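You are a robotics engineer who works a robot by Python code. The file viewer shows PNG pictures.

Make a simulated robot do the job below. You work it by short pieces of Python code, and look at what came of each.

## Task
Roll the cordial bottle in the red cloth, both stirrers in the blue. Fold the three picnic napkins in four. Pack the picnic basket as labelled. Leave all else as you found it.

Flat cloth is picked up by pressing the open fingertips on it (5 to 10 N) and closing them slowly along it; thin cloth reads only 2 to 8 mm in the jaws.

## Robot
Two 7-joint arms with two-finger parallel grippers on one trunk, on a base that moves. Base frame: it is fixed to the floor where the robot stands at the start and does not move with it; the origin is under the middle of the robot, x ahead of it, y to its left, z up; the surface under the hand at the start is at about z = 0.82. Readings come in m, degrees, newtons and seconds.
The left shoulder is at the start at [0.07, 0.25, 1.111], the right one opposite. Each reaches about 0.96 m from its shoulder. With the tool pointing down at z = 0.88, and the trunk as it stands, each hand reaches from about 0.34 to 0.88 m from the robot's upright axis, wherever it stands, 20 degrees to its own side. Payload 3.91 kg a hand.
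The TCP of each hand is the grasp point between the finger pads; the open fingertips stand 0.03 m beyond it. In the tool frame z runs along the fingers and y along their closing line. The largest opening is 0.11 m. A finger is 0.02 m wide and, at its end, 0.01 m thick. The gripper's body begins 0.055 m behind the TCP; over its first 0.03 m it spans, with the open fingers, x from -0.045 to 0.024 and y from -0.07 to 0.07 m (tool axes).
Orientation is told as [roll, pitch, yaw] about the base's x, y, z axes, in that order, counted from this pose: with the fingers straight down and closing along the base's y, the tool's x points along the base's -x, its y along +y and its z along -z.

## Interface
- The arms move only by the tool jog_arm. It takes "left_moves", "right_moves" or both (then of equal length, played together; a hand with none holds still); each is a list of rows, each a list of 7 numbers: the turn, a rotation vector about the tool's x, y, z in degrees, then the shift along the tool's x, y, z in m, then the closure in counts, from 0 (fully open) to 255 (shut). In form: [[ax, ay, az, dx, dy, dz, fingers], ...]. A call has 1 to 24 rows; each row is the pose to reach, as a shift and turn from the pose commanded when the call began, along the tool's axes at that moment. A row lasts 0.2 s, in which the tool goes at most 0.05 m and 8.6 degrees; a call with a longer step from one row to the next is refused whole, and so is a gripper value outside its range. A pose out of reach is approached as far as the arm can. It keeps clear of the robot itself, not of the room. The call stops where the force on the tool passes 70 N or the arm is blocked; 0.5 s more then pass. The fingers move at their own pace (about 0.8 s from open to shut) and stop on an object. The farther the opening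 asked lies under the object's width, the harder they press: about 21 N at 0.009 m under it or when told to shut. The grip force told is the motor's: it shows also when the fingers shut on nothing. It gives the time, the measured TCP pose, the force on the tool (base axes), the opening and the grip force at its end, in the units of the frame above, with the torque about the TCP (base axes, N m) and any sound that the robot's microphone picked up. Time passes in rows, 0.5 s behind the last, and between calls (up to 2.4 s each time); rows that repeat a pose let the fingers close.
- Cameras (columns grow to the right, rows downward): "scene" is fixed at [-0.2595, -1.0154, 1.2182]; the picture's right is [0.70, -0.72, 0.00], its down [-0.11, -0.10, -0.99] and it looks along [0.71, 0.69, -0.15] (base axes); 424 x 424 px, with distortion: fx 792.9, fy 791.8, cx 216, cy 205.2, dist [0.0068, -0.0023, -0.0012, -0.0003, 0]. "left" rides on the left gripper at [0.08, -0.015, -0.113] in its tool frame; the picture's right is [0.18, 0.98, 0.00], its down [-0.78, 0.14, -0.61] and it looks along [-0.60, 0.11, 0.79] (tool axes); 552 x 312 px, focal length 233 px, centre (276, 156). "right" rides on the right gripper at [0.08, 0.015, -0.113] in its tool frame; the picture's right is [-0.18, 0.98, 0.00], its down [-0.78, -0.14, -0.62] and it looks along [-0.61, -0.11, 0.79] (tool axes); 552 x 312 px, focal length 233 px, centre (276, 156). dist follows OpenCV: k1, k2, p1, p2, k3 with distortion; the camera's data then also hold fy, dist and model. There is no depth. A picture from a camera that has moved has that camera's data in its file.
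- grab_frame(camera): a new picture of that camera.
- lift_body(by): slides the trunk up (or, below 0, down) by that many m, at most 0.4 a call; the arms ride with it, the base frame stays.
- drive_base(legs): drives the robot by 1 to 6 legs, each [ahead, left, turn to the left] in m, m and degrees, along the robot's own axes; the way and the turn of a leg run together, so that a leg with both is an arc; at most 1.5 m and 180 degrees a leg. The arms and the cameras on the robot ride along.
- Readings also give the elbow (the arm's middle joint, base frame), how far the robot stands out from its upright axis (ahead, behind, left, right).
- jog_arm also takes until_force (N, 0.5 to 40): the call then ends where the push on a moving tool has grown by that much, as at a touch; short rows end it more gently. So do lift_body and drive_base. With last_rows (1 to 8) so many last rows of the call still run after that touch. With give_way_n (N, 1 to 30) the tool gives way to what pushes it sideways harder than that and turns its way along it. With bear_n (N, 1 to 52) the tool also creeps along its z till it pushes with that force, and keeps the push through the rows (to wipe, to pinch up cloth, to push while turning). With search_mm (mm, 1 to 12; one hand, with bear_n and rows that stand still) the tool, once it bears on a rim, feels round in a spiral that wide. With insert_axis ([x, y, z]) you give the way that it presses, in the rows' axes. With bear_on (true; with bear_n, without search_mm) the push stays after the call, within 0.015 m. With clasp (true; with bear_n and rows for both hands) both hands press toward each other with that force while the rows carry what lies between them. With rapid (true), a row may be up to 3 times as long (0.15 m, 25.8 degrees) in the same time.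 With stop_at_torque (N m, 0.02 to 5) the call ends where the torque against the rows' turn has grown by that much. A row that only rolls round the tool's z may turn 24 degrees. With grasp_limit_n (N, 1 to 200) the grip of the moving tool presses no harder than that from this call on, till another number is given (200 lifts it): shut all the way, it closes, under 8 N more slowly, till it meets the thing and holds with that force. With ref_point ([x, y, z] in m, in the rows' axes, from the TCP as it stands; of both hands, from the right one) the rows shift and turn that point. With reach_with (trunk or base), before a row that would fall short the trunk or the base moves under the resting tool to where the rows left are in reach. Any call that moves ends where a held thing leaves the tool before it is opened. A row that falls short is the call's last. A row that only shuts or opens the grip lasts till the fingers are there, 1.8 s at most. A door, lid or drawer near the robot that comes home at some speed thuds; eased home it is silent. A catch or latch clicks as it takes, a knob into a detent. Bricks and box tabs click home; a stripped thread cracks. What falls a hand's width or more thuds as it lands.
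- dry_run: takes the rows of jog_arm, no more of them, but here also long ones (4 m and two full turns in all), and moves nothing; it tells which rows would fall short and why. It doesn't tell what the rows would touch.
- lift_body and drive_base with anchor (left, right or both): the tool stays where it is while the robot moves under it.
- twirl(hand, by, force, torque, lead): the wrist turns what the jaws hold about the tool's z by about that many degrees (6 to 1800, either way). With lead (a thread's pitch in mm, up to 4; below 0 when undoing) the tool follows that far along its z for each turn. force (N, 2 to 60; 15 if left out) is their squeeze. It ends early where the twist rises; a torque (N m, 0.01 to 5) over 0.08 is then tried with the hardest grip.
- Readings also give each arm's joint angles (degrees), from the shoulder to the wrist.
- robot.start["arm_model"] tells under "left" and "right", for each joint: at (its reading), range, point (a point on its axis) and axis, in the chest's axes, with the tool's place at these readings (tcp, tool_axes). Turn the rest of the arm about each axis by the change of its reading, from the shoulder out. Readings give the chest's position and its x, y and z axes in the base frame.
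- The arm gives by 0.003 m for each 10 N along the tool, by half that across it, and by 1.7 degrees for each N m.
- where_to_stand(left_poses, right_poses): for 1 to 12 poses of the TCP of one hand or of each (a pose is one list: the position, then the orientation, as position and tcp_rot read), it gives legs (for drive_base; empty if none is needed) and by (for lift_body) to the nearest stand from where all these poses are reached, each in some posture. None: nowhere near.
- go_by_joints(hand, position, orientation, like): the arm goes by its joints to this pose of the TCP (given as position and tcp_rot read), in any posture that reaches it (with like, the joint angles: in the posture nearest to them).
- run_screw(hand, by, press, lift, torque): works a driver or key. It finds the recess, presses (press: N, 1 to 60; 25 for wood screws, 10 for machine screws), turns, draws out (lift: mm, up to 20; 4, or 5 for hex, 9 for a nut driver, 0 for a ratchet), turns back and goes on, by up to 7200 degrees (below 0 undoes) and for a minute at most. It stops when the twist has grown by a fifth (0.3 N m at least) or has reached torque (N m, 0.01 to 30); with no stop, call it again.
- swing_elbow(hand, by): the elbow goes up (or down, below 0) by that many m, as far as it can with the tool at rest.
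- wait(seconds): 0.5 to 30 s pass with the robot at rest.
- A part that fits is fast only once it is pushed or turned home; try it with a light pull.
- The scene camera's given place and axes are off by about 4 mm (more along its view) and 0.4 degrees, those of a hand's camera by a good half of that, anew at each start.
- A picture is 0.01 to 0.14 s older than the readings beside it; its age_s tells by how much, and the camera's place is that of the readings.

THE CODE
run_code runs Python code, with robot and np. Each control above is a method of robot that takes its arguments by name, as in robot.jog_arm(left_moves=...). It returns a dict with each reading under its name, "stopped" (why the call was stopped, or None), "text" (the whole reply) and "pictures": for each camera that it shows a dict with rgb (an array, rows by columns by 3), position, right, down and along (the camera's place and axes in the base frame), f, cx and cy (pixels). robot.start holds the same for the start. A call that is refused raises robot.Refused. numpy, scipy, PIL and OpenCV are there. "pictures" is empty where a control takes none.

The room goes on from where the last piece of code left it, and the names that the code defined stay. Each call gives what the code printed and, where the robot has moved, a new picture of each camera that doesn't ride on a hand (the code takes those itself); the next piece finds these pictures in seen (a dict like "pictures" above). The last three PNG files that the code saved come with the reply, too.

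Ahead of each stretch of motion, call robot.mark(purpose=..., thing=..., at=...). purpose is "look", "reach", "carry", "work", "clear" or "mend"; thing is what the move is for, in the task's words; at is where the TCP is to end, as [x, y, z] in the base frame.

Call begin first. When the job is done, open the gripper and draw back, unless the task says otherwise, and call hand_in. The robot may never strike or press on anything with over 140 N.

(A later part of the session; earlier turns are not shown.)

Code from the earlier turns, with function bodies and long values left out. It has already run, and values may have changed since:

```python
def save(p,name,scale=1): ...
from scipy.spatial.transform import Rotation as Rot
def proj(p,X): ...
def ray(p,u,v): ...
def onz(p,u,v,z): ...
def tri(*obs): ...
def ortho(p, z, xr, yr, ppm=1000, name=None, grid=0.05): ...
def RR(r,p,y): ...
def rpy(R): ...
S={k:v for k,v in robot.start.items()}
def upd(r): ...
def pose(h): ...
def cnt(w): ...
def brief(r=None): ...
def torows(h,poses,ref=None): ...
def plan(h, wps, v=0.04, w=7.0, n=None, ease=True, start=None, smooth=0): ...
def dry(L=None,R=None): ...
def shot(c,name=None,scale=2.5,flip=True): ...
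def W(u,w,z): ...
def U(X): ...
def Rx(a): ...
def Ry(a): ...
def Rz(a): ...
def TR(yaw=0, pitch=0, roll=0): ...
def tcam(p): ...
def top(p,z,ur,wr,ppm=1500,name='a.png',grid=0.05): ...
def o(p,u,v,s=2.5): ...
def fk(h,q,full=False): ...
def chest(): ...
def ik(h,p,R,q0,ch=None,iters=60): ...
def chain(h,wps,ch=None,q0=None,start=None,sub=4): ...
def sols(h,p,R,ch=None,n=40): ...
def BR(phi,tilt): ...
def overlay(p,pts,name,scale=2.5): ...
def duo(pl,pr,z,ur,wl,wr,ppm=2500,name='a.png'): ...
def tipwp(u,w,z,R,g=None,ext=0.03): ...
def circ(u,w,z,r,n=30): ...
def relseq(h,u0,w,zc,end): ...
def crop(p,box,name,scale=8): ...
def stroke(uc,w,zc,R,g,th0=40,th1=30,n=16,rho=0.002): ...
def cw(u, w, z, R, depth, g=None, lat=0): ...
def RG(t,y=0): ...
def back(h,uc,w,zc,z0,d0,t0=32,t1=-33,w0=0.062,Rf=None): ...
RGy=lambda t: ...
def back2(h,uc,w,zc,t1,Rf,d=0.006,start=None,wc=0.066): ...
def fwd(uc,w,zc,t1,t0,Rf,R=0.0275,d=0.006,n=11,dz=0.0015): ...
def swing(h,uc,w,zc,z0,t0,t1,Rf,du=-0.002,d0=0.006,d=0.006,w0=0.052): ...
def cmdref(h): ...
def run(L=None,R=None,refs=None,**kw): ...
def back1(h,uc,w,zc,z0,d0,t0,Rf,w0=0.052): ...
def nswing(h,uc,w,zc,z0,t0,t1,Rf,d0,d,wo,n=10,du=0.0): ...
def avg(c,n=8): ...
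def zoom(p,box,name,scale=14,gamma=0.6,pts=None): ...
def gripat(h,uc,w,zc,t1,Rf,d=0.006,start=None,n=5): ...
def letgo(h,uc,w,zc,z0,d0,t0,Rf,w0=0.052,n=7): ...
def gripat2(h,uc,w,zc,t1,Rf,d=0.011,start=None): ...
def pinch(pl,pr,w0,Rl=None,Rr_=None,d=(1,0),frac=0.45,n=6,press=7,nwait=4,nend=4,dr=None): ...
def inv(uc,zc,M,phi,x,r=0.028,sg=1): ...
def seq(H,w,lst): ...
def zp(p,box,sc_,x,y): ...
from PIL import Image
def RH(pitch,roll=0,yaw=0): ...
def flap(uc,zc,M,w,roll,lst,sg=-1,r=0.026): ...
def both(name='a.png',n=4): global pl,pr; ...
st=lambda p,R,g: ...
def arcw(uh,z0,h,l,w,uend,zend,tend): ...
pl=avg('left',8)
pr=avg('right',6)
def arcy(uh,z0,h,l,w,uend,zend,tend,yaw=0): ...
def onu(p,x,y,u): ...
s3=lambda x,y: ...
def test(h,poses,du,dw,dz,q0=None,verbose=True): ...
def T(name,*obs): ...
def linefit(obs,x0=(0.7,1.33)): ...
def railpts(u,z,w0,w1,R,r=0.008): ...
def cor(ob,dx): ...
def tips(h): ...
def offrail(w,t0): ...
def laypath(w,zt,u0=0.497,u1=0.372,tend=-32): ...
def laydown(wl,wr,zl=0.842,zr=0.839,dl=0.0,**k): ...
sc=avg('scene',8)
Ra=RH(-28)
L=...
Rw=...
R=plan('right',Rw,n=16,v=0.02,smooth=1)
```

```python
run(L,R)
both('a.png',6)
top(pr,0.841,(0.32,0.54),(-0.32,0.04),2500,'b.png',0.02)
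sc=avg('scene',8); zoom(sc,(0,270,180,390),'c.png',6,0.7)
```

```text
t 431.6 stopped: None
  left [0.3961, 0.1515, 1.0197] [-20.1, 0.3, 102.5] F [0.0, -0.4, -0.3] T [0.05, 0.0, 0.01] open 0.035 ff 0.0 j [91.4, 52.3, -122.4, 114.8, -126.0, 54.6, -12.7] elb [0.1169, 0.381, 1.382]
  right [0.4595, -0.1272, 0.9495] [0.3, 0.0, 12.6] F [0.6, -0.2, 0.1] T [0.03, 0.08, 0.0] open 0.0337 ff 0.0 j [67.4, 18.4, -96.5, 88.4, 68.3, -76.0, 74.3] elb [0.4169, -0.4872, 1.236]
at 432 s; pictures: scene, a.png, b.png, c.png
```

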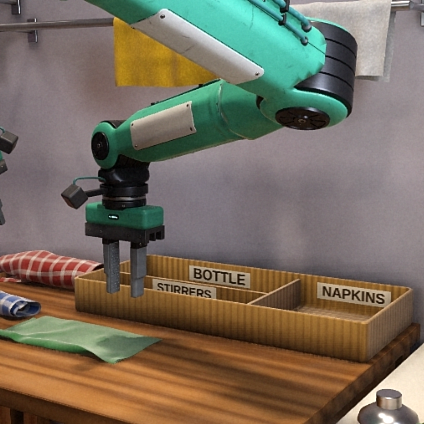

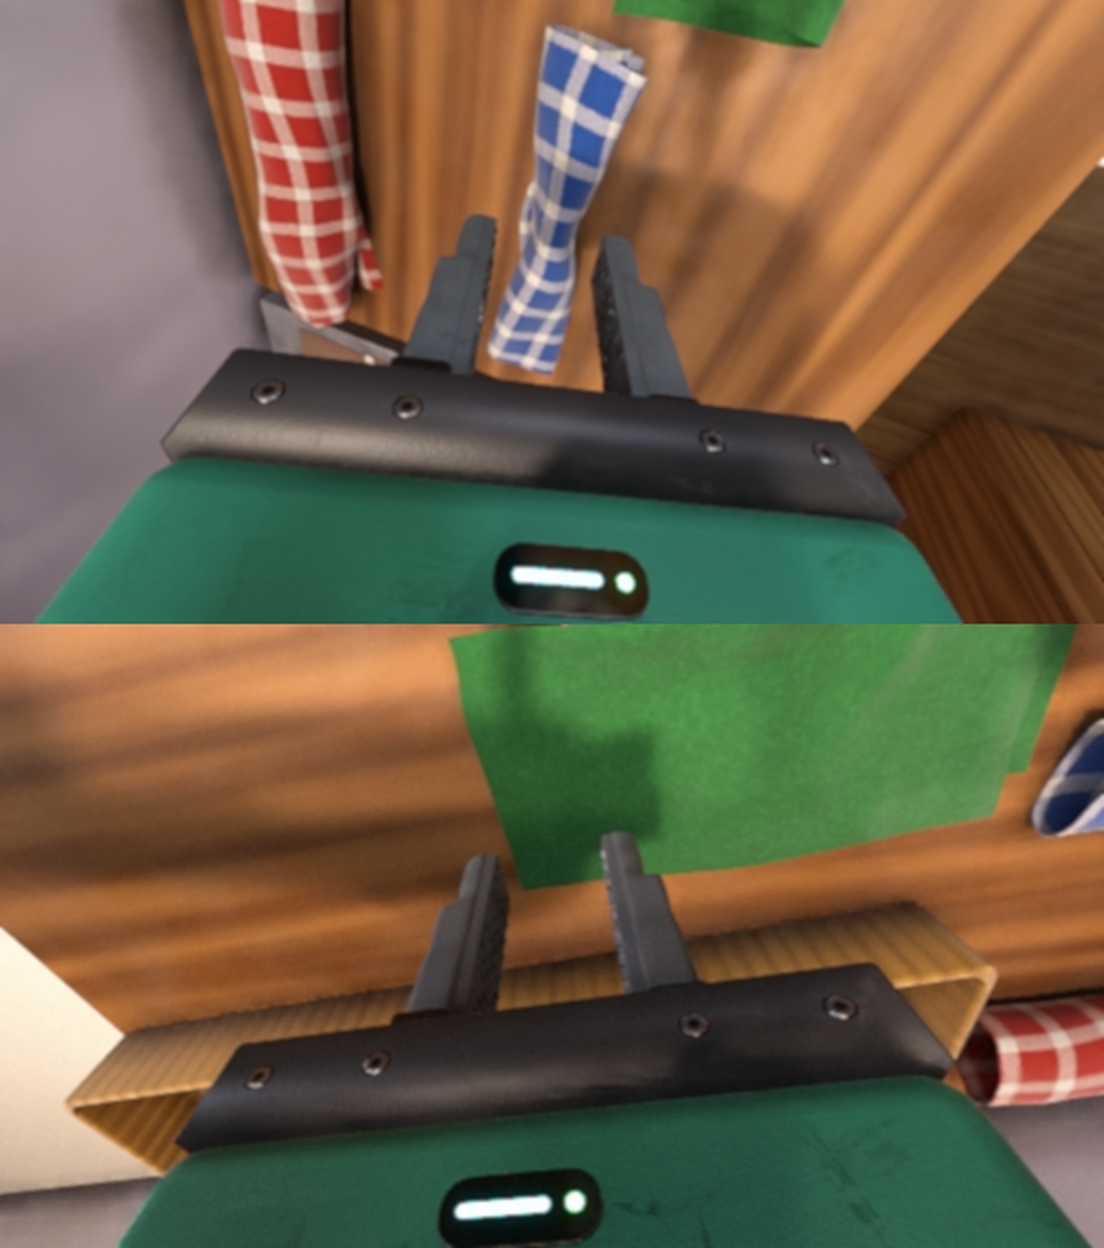

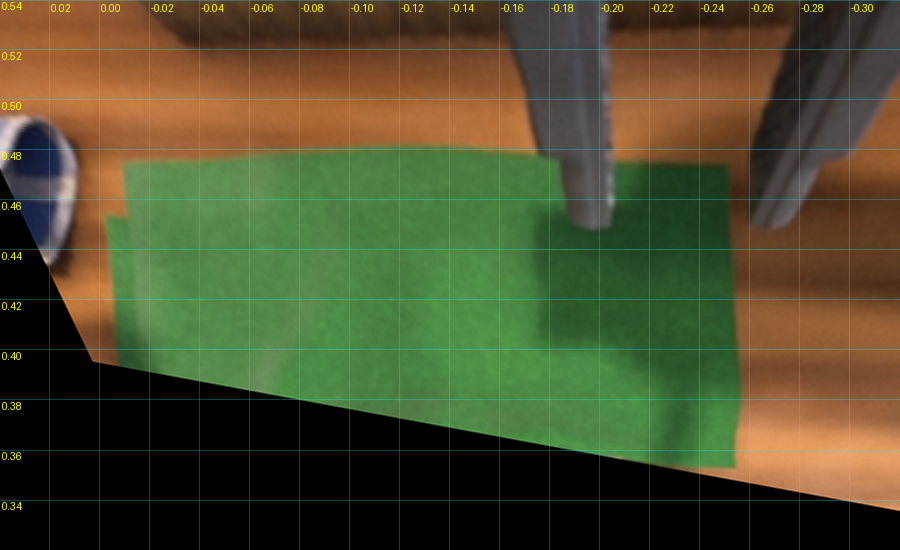

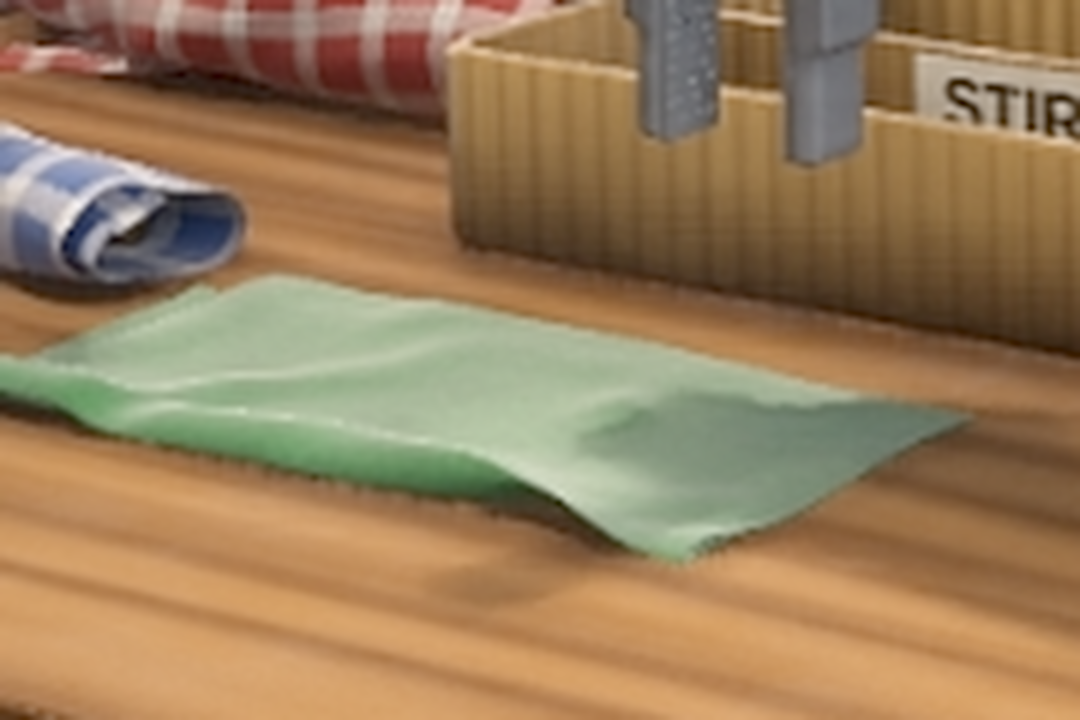

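```python
R00=TR(0)
pR=(0.415,-0.232,0.871)
robot.mark(purpose="reach",thing="green picnic napkin",at=list(map(float,W(*pR))))
R=plan('right',[(W(pR[0],pR[1],pR[2]+0.002),R00,cnt(0.034))],v=0.022,n=5)
run(None,R)
robot.mark(purpose="work",thing="green picnic napkin",at=list(map(float,W(pR[0],pR[1]+0.015,pR[2]))))
pinch(None,pR,0.034,Rr_=R00,d=(0,1),press=9,n=8)
print(U(pose('right')[0]))
pr=avg('right',4); Image.fromarray(pr['rgb'].astype(np.uint8)).resize((1104,624),Image.LANCZOS).save('a.png')
sc=avg('scene',8); zoom(sc,(0,270,180,390),'c.png',6,0.7)
```

```text
t 433.0 stopped: None
  left [0.3961, 0.1514, 1.0196] [-20.1, 0.3, 102.5] F [-0.1, -0.3, 0.0] T [0.03, 0.0, 0.0] open 0.035 ff 0.1 j [91.4, 52.2, -122.4, 114.8, -126.0, 54.6, -12.7] elb [0.1171, 0.3809, 1.381]
  right [0.4556, -0.1353, 0.8729] [-0.2, -0.1, 12.7] F [0.7, -0.1, 0.2] T [0.01, 0.1, -0.01] open 0.0337 ff 0.1 j [62.1, 16.7, -99.7, 81.5, 64.2, -69.9, 72.2] elb [0.402, -0.4782, 1.2011]
t 436.4 stopped: None
  left [0.396, 0.1512, 1.0197] [-20.1, 0.3, 102.5] F [-0.5, -0.2, -0.1] T [0.02, -0.04, -0.01] open 0.035 ff 0.0 j [91.4, 52.2, -122.4, 114.8, -126.0, 54.6, -12.7] elb [0.1171, 0.3809, 1.381]
  right [0.4541, -0.1203, 0.8692] [-0.2, -0.1, 12.7] F [0.7, -2.6, 9.6] T [-0.03, 0.05, 0.0] open 0.002 ff 17.9 j [61.5, 14.4, -99.2, 79.1, 64.2, -70.1, 71.9] elb [0.399, -0.463, 1.1959]
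[ 0.4165 -0.2172  0.8692]
at 436 s; pictures: scene, a.png, c.png
```

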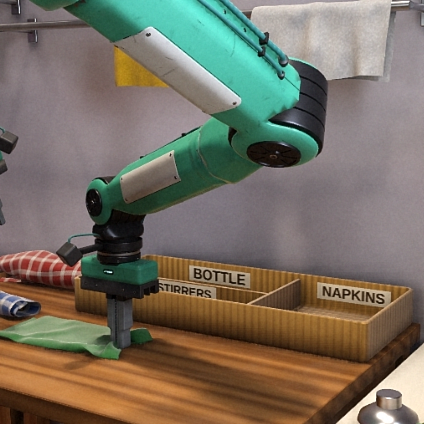

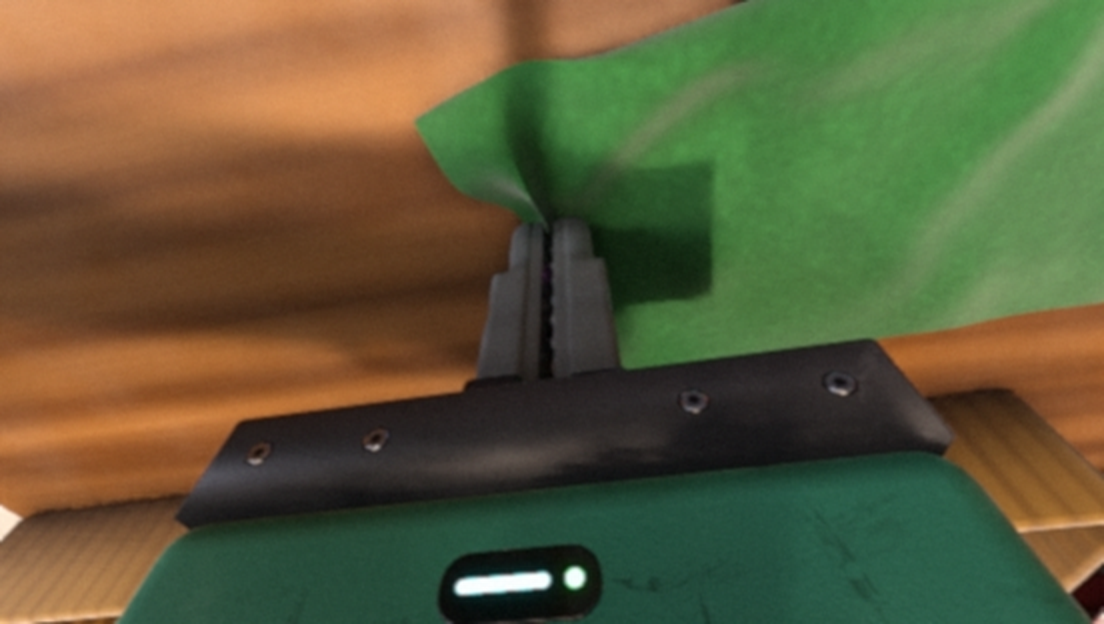

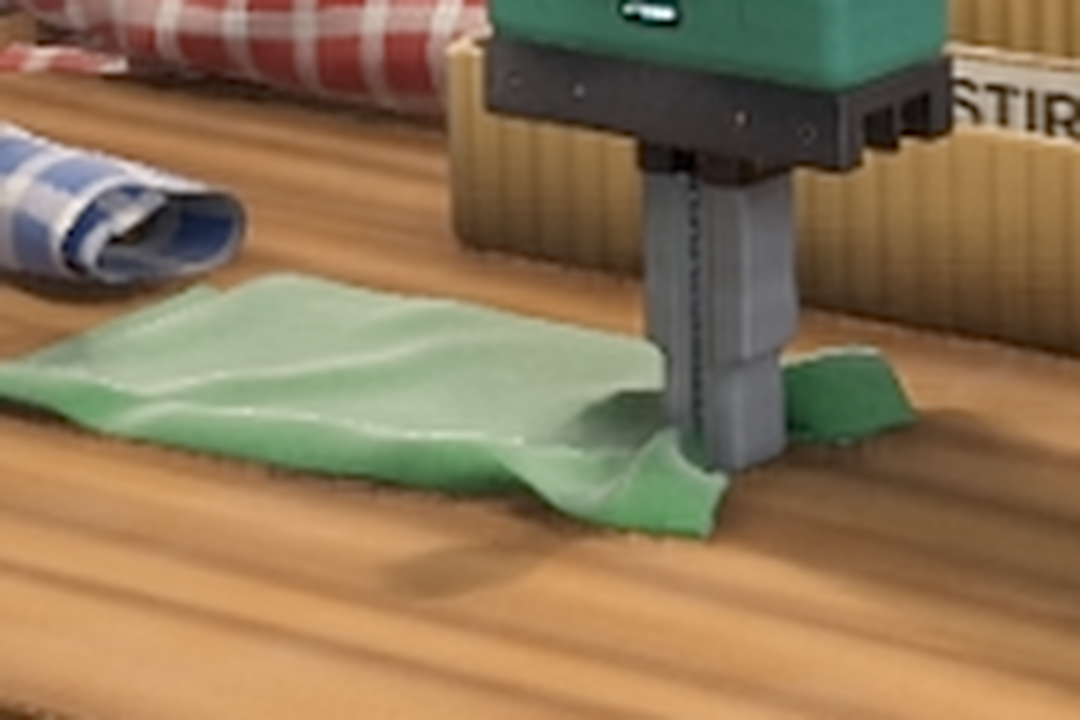

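```python
def fpt(u,wh,l,a,roll,zt=0.8405,h=0.0,k=0.97): return tipwp(u,wh-k*l*np.cos(np.radians(a)),zt+h+k*l*np.sin(np.radians(a)),TR(0,0,roll),255)
uG,whG,lG=0.4155,-0.131,0.086
robot.mark(purpose="work",thing="green picnic napkin",at=list(map(float,tipwp(uG,-0.044,0.852,TR(0,0,-28))[0])))
R=plan('right',[fpt(uG,whG,lG,a,t) for a,t in[(15,0),(35,0),(60,0),(85,0),(105,-4)]],n=12,smooth=1)
L=plan('left',[(W(0.45,0.05,1.20),RH(-30),cnt(0.04)),(W(0.52,-0.02,1.41),RH(-42),cnt(0.04))],n=12,smooth=1)
d=dry(L,R)
if 'every row' in d['text']:
    run(L,R); both('a.png',4); plY=pl
    sc=avg('scene',8); zoom(sc,(0,240,180,390),'c.png',6,0.7)
```

```text
every row is in reach
t 439.3 stopped: None
  left [0.5119, 0.0931, 1.4107] [-42.0, -0.3, 102.5] F [-0.3, -0.7, 0.1] T [0.05, 0.02, 0.02] open 0.0409 ff 0.0 j [122.7, 42.6, -105.1, 109.0, -104.2, 72.1, -21.0] elb [0.131, 0.334, 1.5471]
  right [0.4279, -0.0138, 0.951] [-3.5, -0.1, 12.6] F [0.9, -0.4, 0.1] T [0.06, 0.11, -0.01] open 0.002 ff 17.8 j [66.8, 0.8, -96.0, 74.3, 67.8, -81.5, 77.5] elb [0.4012, -0.3661, 1.2262]
at 440 s; pictures: scene, a.png, c.png
```

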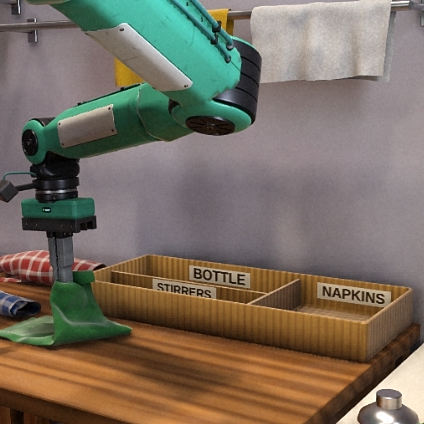

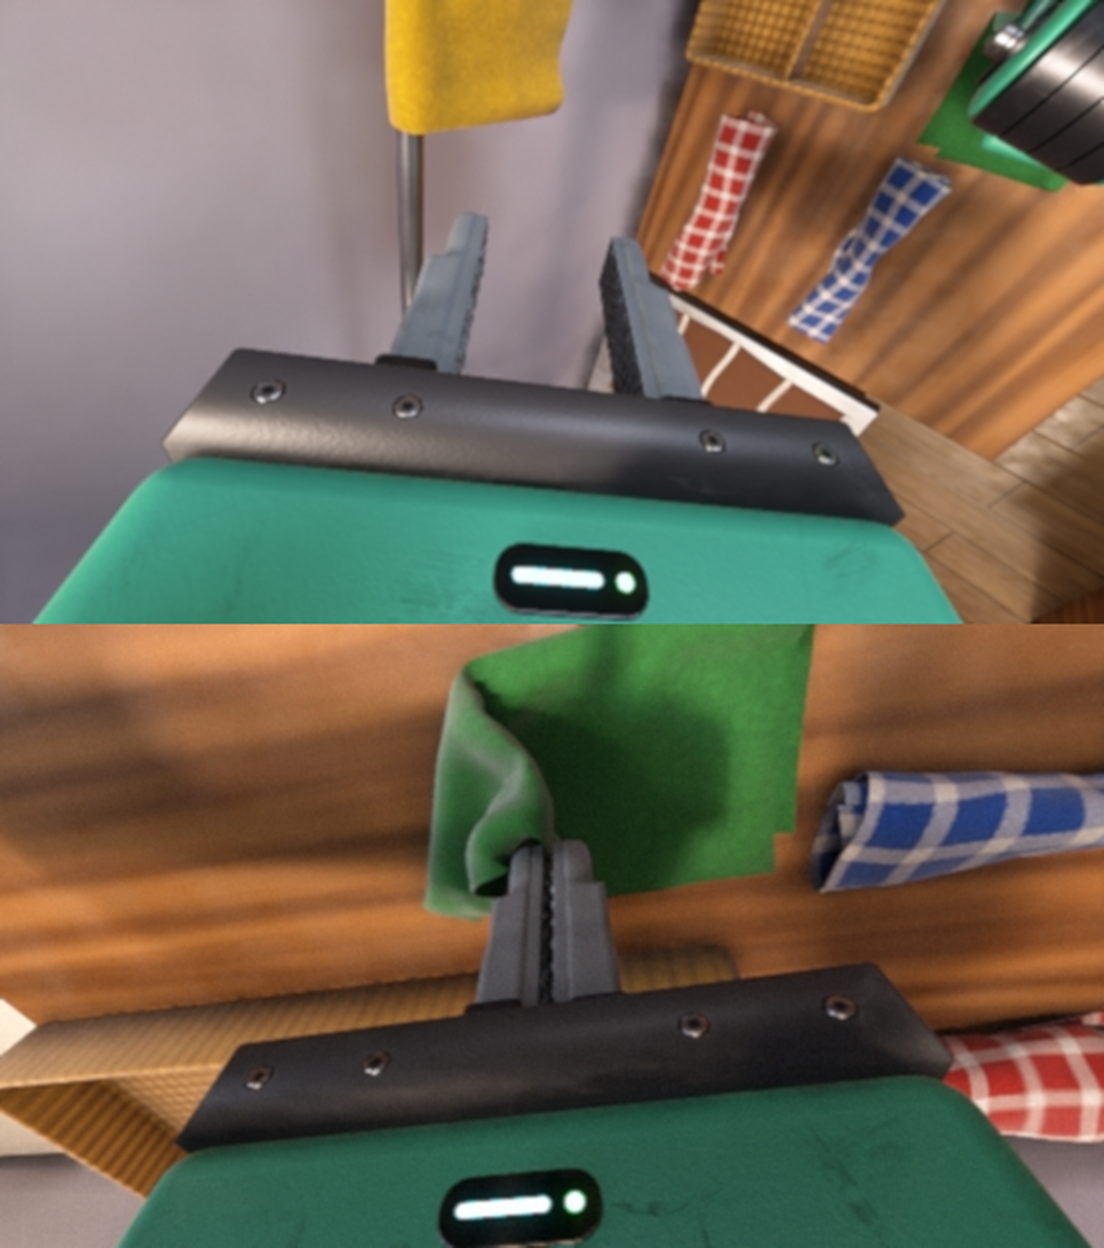

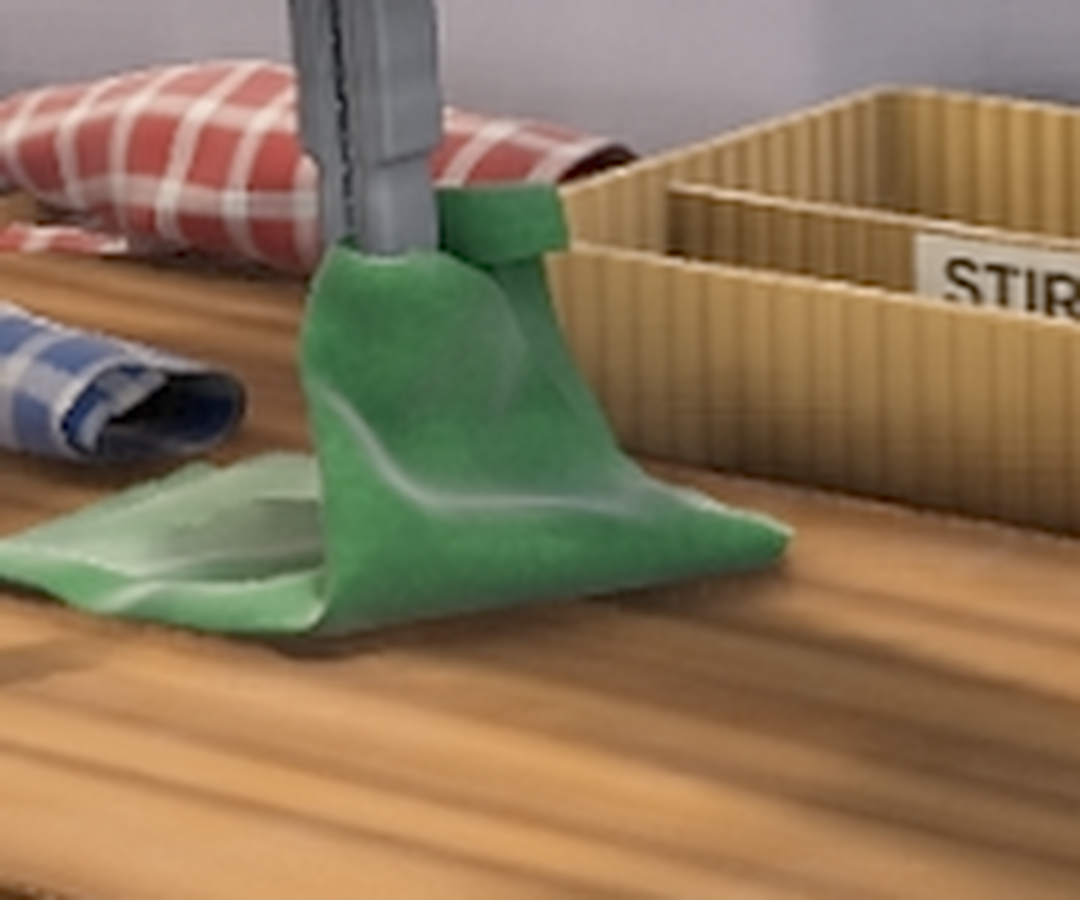

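```python
Rw=[fpt(uG,whG,lG,125,-11),fpt(uG,whG,lG,150,-21),tipwp(uG,-0.050,0.858,TR(0,0,-30),255),tipwp(uG,-0.047,0.853,TR(0,0,-32),255)]
R=plan('right',Rw,n=6,smooth=0)
d=dry(None,R)
if 'every row' in d['text']:
    run(None,R); both('a.png',4)
    sc=avg('scene',8); zoom(sc,(0,240,180,390),'c.png',6,0.7)
```

```text
right hand would fall short: row 4, 5, 6 (row 4: the arm would meet the robot's body; short by 0.015 m and 4.0 degrees; the last pose is in reach with the trunk moved by -0.25 m; with reach_with the robot looks for a place from which the rows are in reach)
at 440 s; pictures: scene
```

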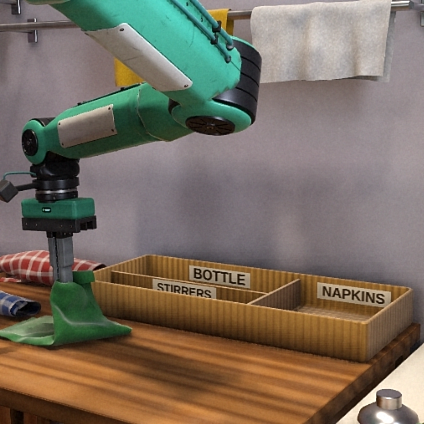

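```python
for t in(-24,-20,-16,-12,-8):
    Rw=[fpt(uG,whG,lG,125,0.5*t),fpt(uG,whG,lG,150,0.85*t),tipwp(uG,-0.050,0.856,TR(0,0,t),255),tipwp(uG,-0.047,0.851,TR(0,0,t),255),tipwp(uG,-0.02,0.858,TR(0,0,t),255),tipwp(uG,-0.01,0.88,TR(0,0,t),255)]
    print(t); d=dry(None,Rw)
```

```text
-24
right hand would fall short: row 3, 4, 5, 6 (row 3: the arm would meet the robot's body; short by 0.025 m and 3.0 degrees; no clear posture reaches the last pose from here; it does with the base 0.071 m ahead and 0.071 to the left; it does with the tool turned by [29.0, 7.0, 0.0] degrees about the base axes; with reach_with the robot looks for a place from which the rows are in reach)
-20
right hand would fall short: row 3, 4, 5, 6 (row 3: the arm would meet the robot's body; short by 0.012 m and 1.0 degrees; the last pose is in reach with the trunk moved by -0.2 m; with reach_with the robot looks for a place from which the rows are in reach)
-16
right hand would fall short: row 5, 6 (row 5: the arm would meet the robot's body; short by 0.029 m and 0.0 degrees; the last pose is in reach with the trunk moved by -0.15 m; with reach_with the robot looks for a place from which the rows are in reach)
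-12
right hand would fall short: row 5, 6 (row 5: the arm would meet the robot's body; short by 0.012 m and 0.0 degrees; the last pose is in reach with the trunk moved by -0.1 m; with reach_with the robot looks for a place from which the rows are in reach)
-8
every row is in reach
at 440 s; pictures: scene
```

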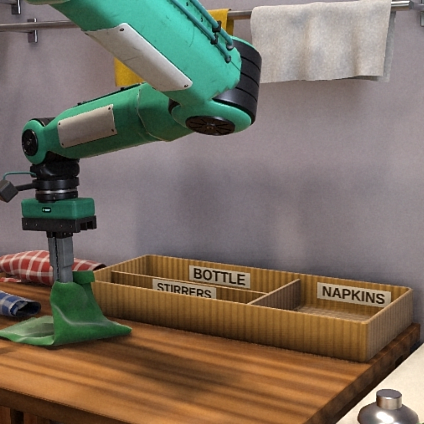

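```python
t=-15
Rw=[fpt(uG,whG,lG,125,-8),fpt(uG,whG,lG,150,-13),tipwp(uG,-0.050,0.858,TR(0,0,t),255),tipwp(uG,-0.047,0.852,TR(0,0,t),255)]
R=plan('right',Rw,n=5,smooth=0)
d=dry(None,R)
if 'every row' in d['text']:
    run(None,R); both('a.png',4)
    sc=avg('scene',8); zoom(sc,(0,240,180,390),'c.png',6,0.7)
```

```text
every row is in reach
t 441.4 stopped: None
  left [0.5127, 0.0932, 1.4099] [-42.0, -0.3, 102.5] F [0.0, -0.4, -0.1] T [0.03, 0.04, 0.01] open 0.0409 ff 0.0 j [122.5, 42.5, -105.2, 109.0, -104.4, 72.0, -20.9] elb [0.1322, 0.334, 1.5481]
  right [0.4144, 0.0531, 0.8806] [-15.0, 0.4, 12.8] F [0.5, -0.2, 0.2] T [0.06, 0.07, -0.03] open 0.002 ff 18.0 j [60.9, -20.3, -101.7, 40.7, 66.4, -83.2, 68.7] elb [0.323, -0.237, 1.204]
at 441 s; pictures: scene, a.png, c.png
```

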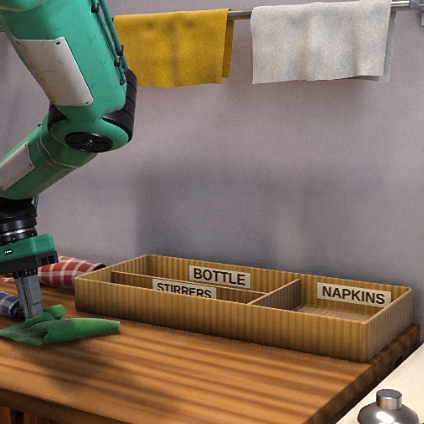

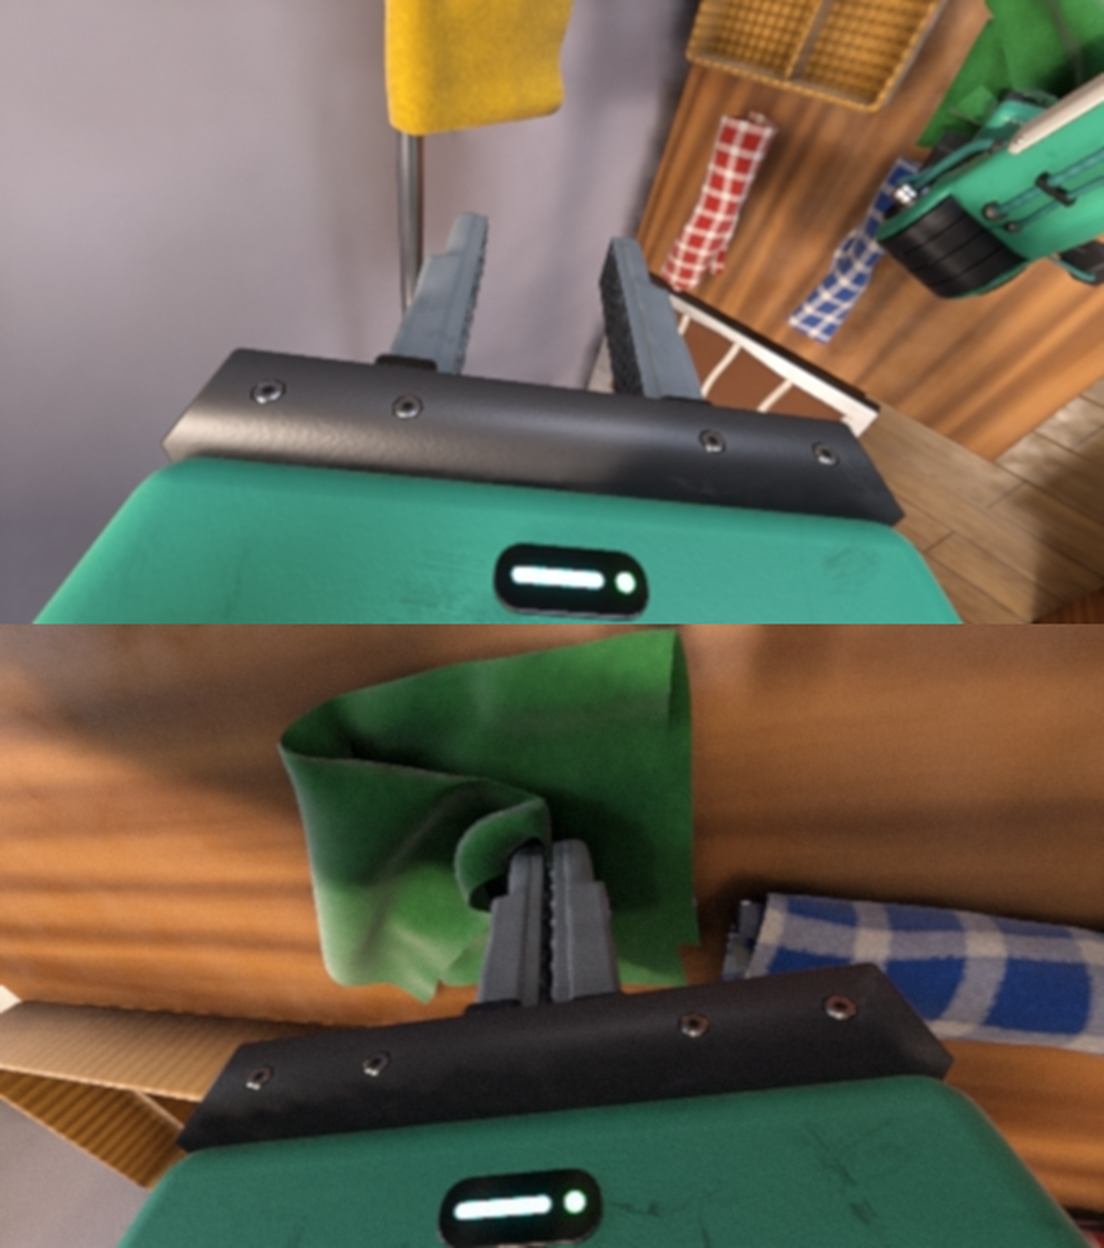

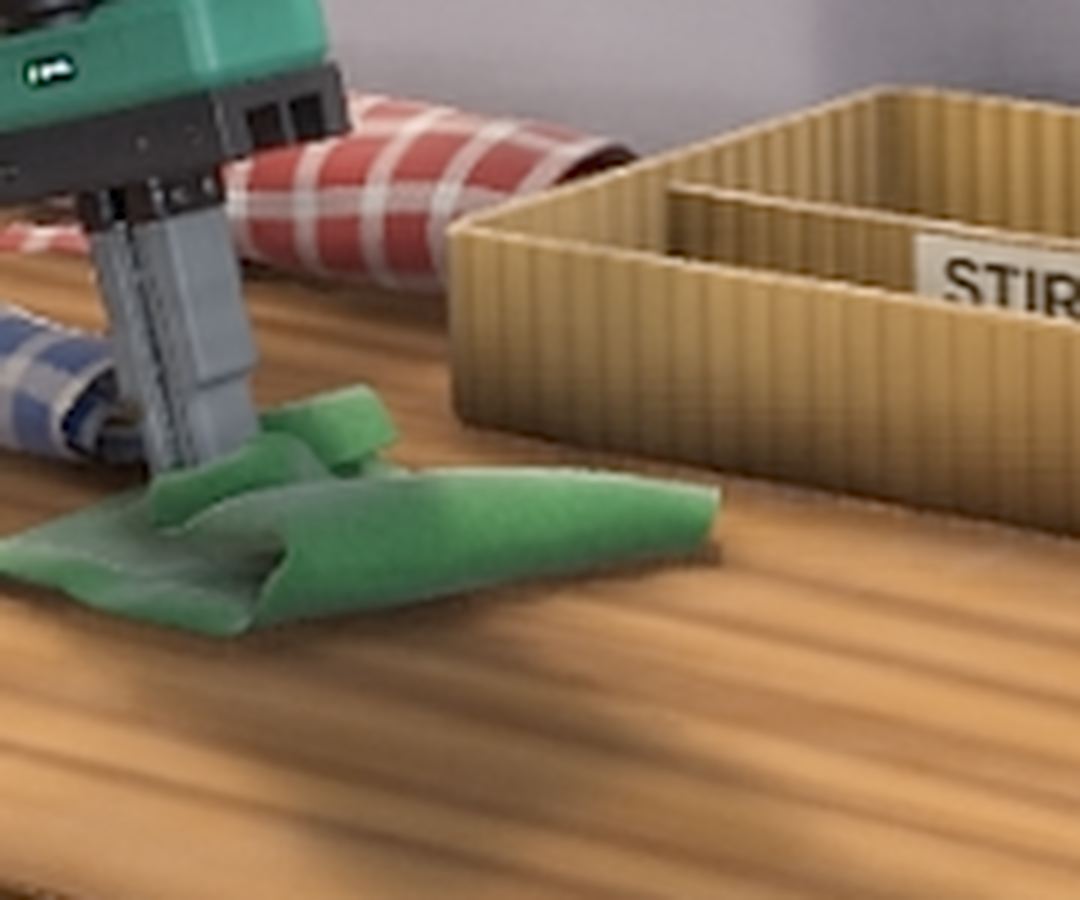

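```python
robot.mark(purpose="clear",thing="green picnic napkin",at=list(map(float,W(0.44,-0.07,0.97))))
R=[tipwp(uG,-0.047,0.852,TR(0,0,-15),cnt(0.014))]
R+=plan('right',[tipwp(uG,-0.034,0.854,TR(0,0,-11),cnt(0.014)),tipwp(uG,-0.018,0.862,TR(0,0,-7),cnt(0.014)),tipwp(uG,-0.014,0.885,TR(0,0,-5),cnt(0.016))],start=R[0],n=6,ease=False)
R+=plan('right',[(W(0.43,-0.04,0.955),TR(0),cnt(0.03)),(W(0.44,-0.07,0.97),TR(0),cnt(0.034))],start=R[-1],n=4)
d=dry(None,R)
if 'every row' in d['text']:
    run(None,R); both('a.png',4)
    top(pr,0.844,(0.32,0.54),(-0.20,0.06),3500,'b.png',0.02)
    sc=avg('scene',8); zoom(sc,(0,270,150,370),'c.png',7,0.7)
```

```text
every row is in reach
t 443.9 stopped: None
  left [0.5124, 0.0937, 1.4098] [-42.0, -0.3, 102.5] F [-0.3, -0.6, 0.3] T [0.05, 0.03, 0.02] open 0.0409 ff 0.1 j [122.6, 42.6, -105.2, 109.0, -104.4, 72.0, -21.0] elb [0.1311, 0.334, 1.547]
  right [0.4436, 0.0287, 0.9707] [-0.2, -0.2, 12.8] F [0.7, -0.2, 0.1] T [0.04, 0.1, 0.0] open 0.033 ff 0.0 j [68.4, -3.7, -94.3, 67.0, 70.5, -79.3, 73.7] elb [0.3971, -0.3338, 1.2379]
at 444 s; pictures: scene, a.png, b.png, c.png
```

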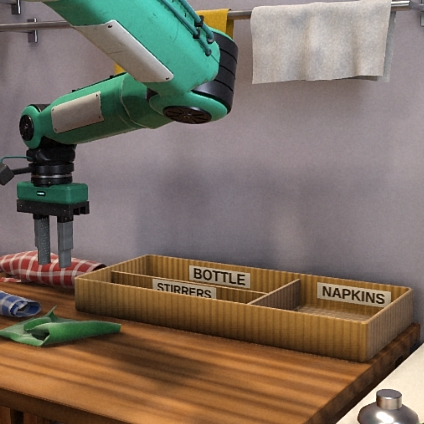

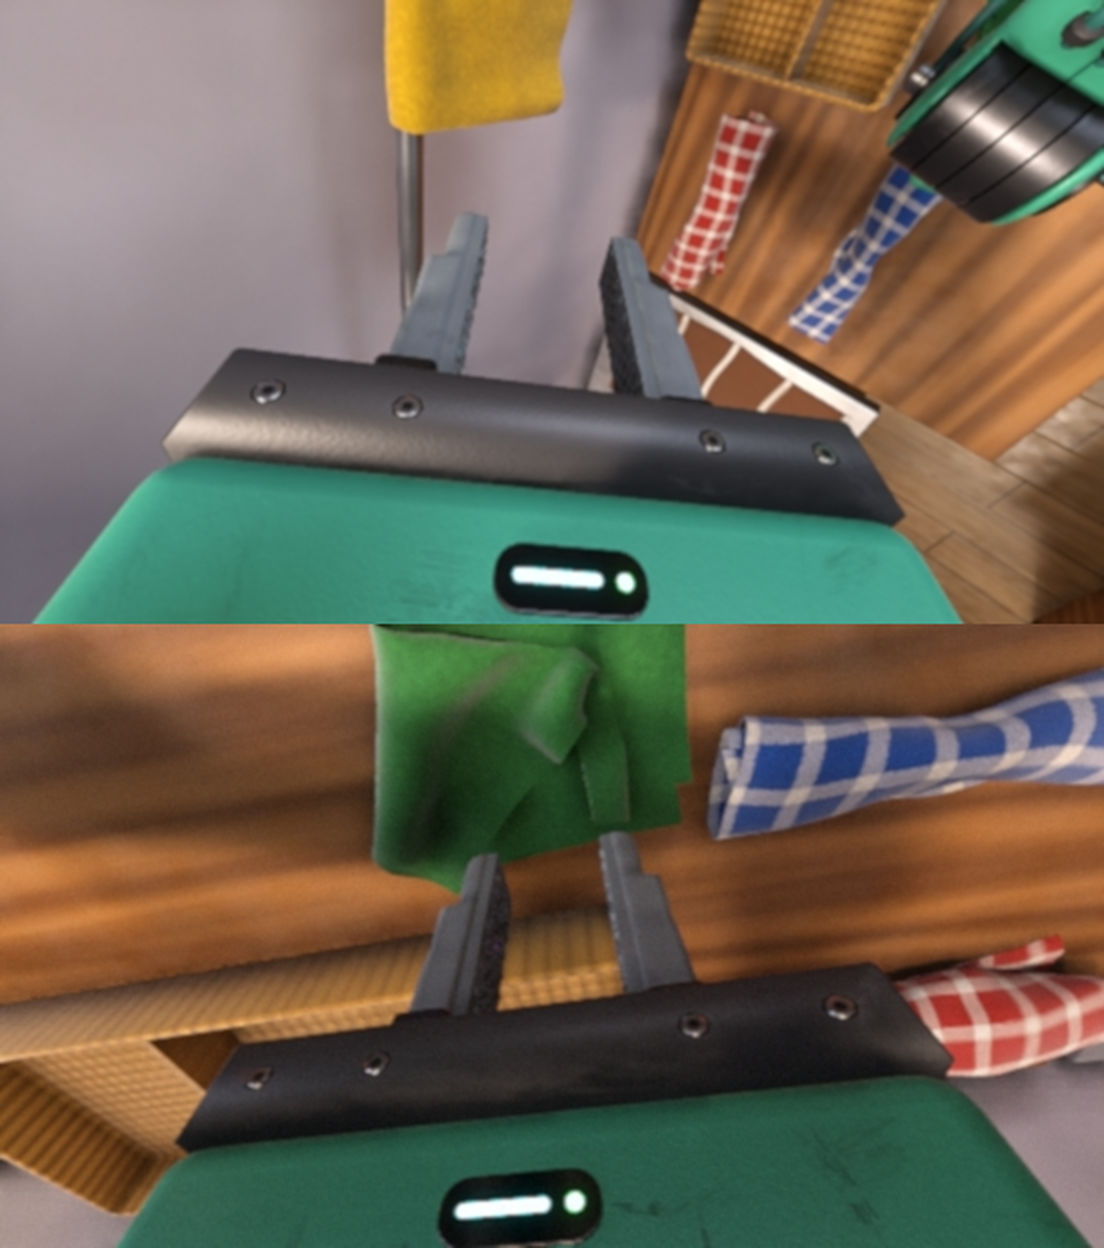

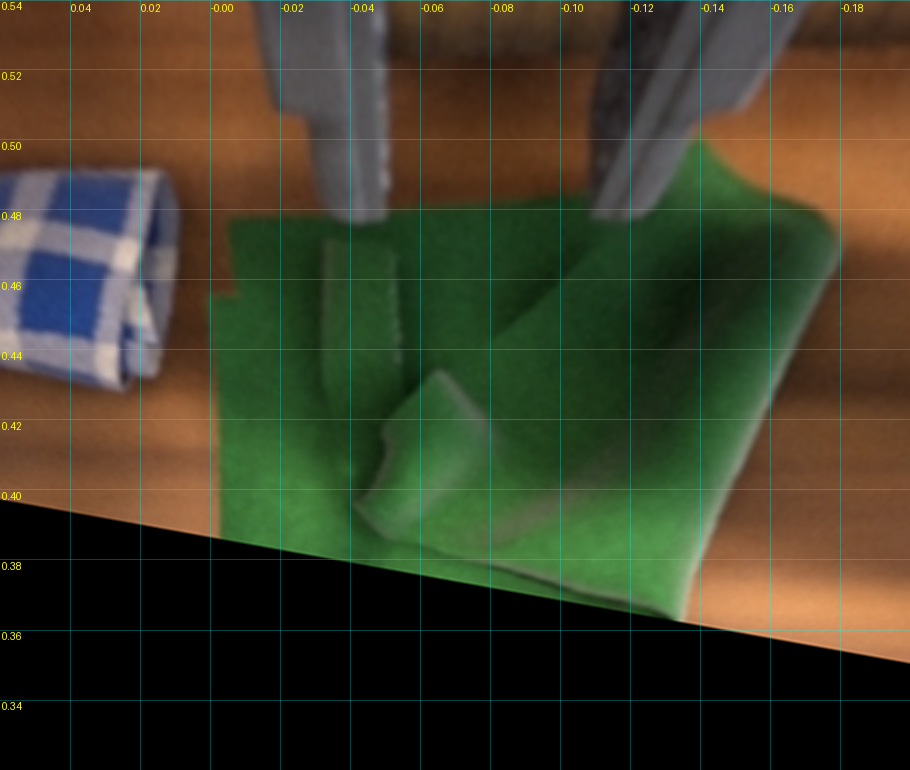

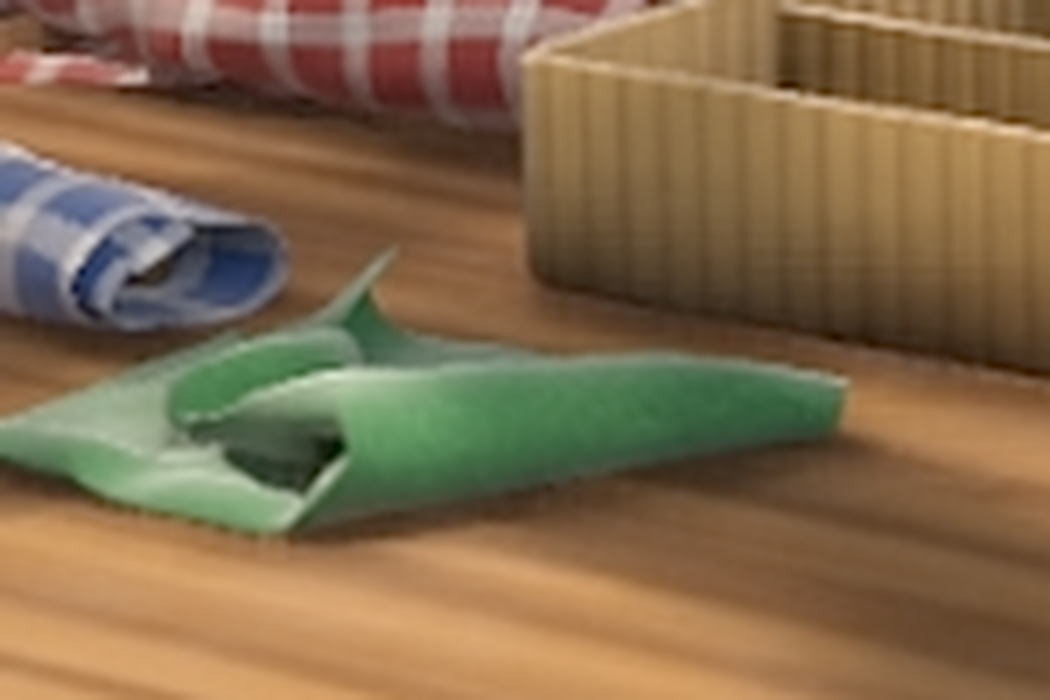

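```python
prG=avg('right',12); scG=avg('scene',16)
zoom(prG,(180,0,360,145),'a.png',6.5,0.6)
zoom(scG,(0,295,125,355),'c.png',10,0.6)
```

```text
at 444 s; pictures: a.png, c.png
```

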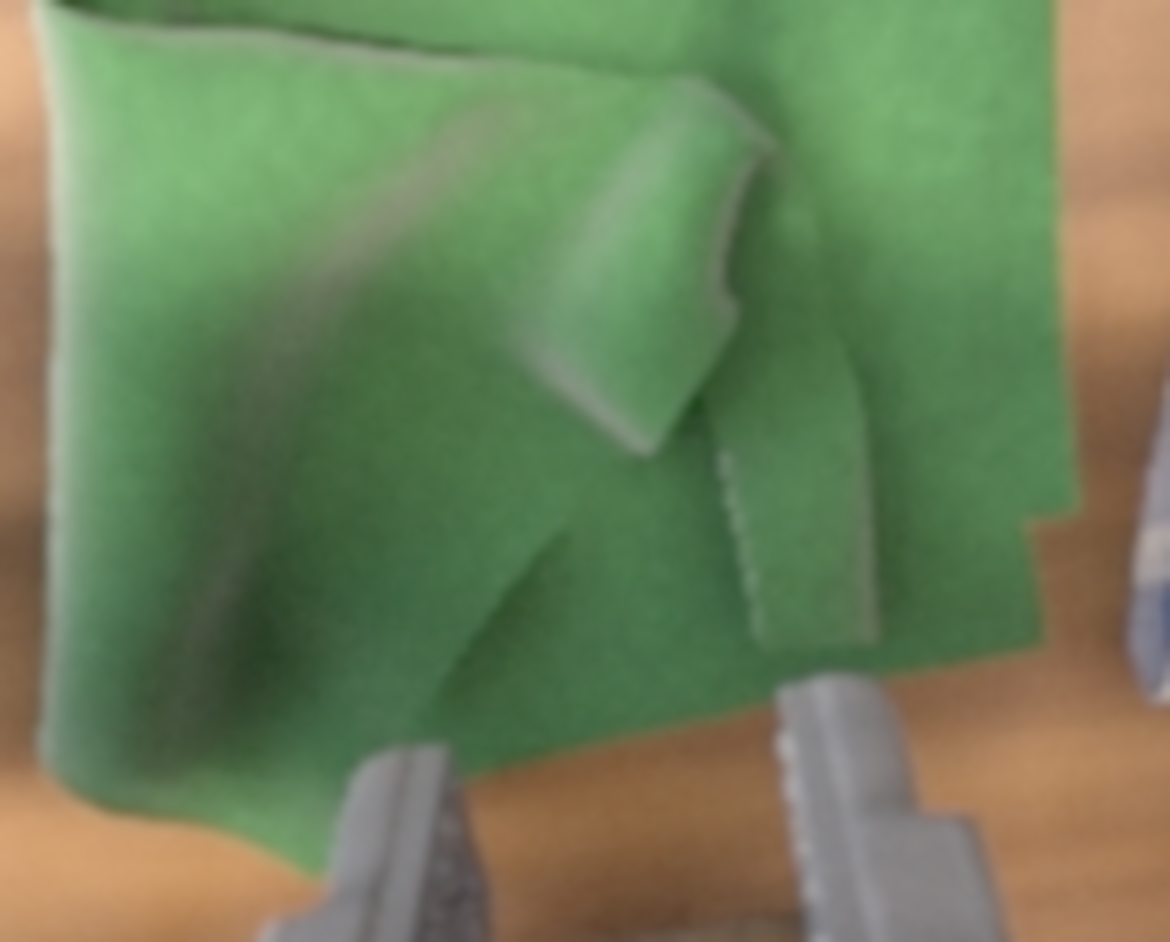

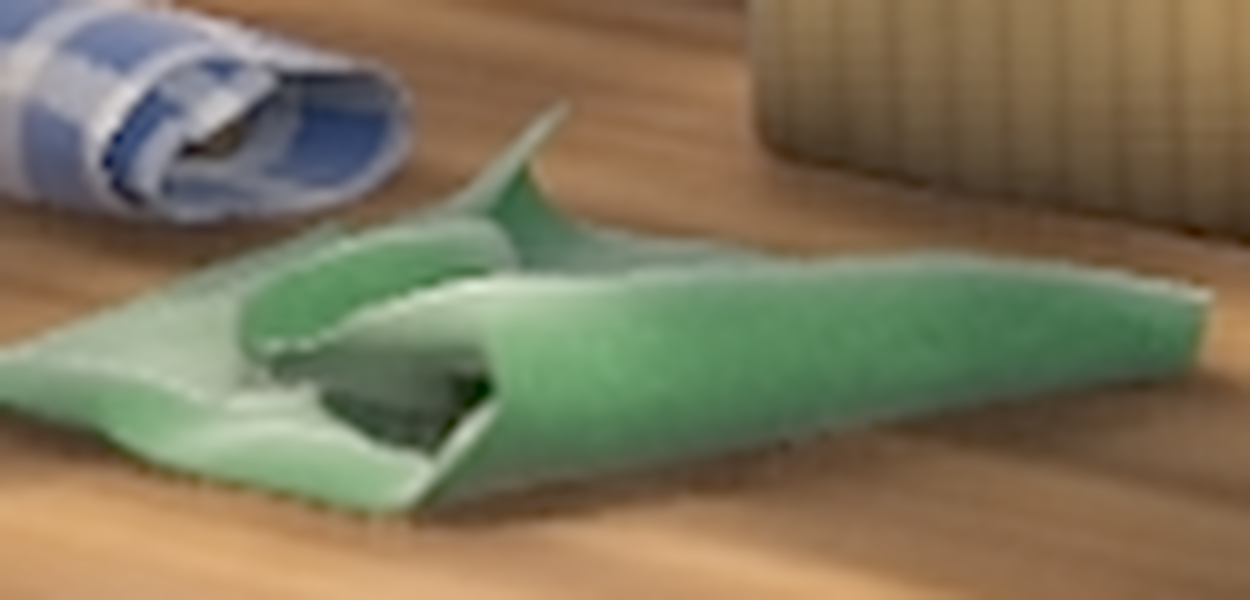

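```python
bR=(180,0,360,145); bS=(0,295,125,355)
P,Rm=pose('right'); g=S['right_opening']/2
ft=[P+0.03*Rm[:,2]+s*(g+t)*Rm[:,1]+x*0.01*Rm[:,0] for s in(-1,1) for t in(0,0.01) for x in(-1,1)]
zoom(scG,(20,225,90,280),'c.png',14,0.7,pts=ft)
for nm,a,b in[('ear near',(700,80),(272,350)),('ear left',(775,150),(240,315)),('ear tip',(650,455),(500,228)),('hem corner a',(878,640),(568,102)),('hem corner b',(762,648),(568,102)),('hem b2',(762,648),(527,168)),('fold far',(45,765),(1212,293)),('fold near top',(60,15),(490,320)),('bottom far-left',(1082,512),(335,225))]:
    T(nm,cor(zp(prG,bR,6.5,*a),-1.2),zp(scG,bS,10,*b))
```

```text
ear near [ 0.3895 -0.053   0.8382] [0.0031 0.0031]
ear left [ 0.3975 -0.0421  0.8404] [0.0004 0.0004]
ear tip [ 0.4325 -0.0657  0.8495] [0.0002 0.0002]
hem corner a [ 0.4706 -0.0381  0.855 ] [0.0054 0.0054]
hem corner b [ 0.4615 -0.0534  0.8613] [0.0003 0.0003]
hem b2 [ 0.4616 -0.0502  0.8517] [0.0047 0.0047]
fold far [ 0.4683 -0.1804  0.8471] [0.0009 0.0009]
fold near top [ 0.3643 -0.1273  0.8622] [0.0005 0.0005]
bottom far-left [0.4615 0.0017 0.8316] [0.0015 0.0015]
at 444 s; pictures: c.png
```

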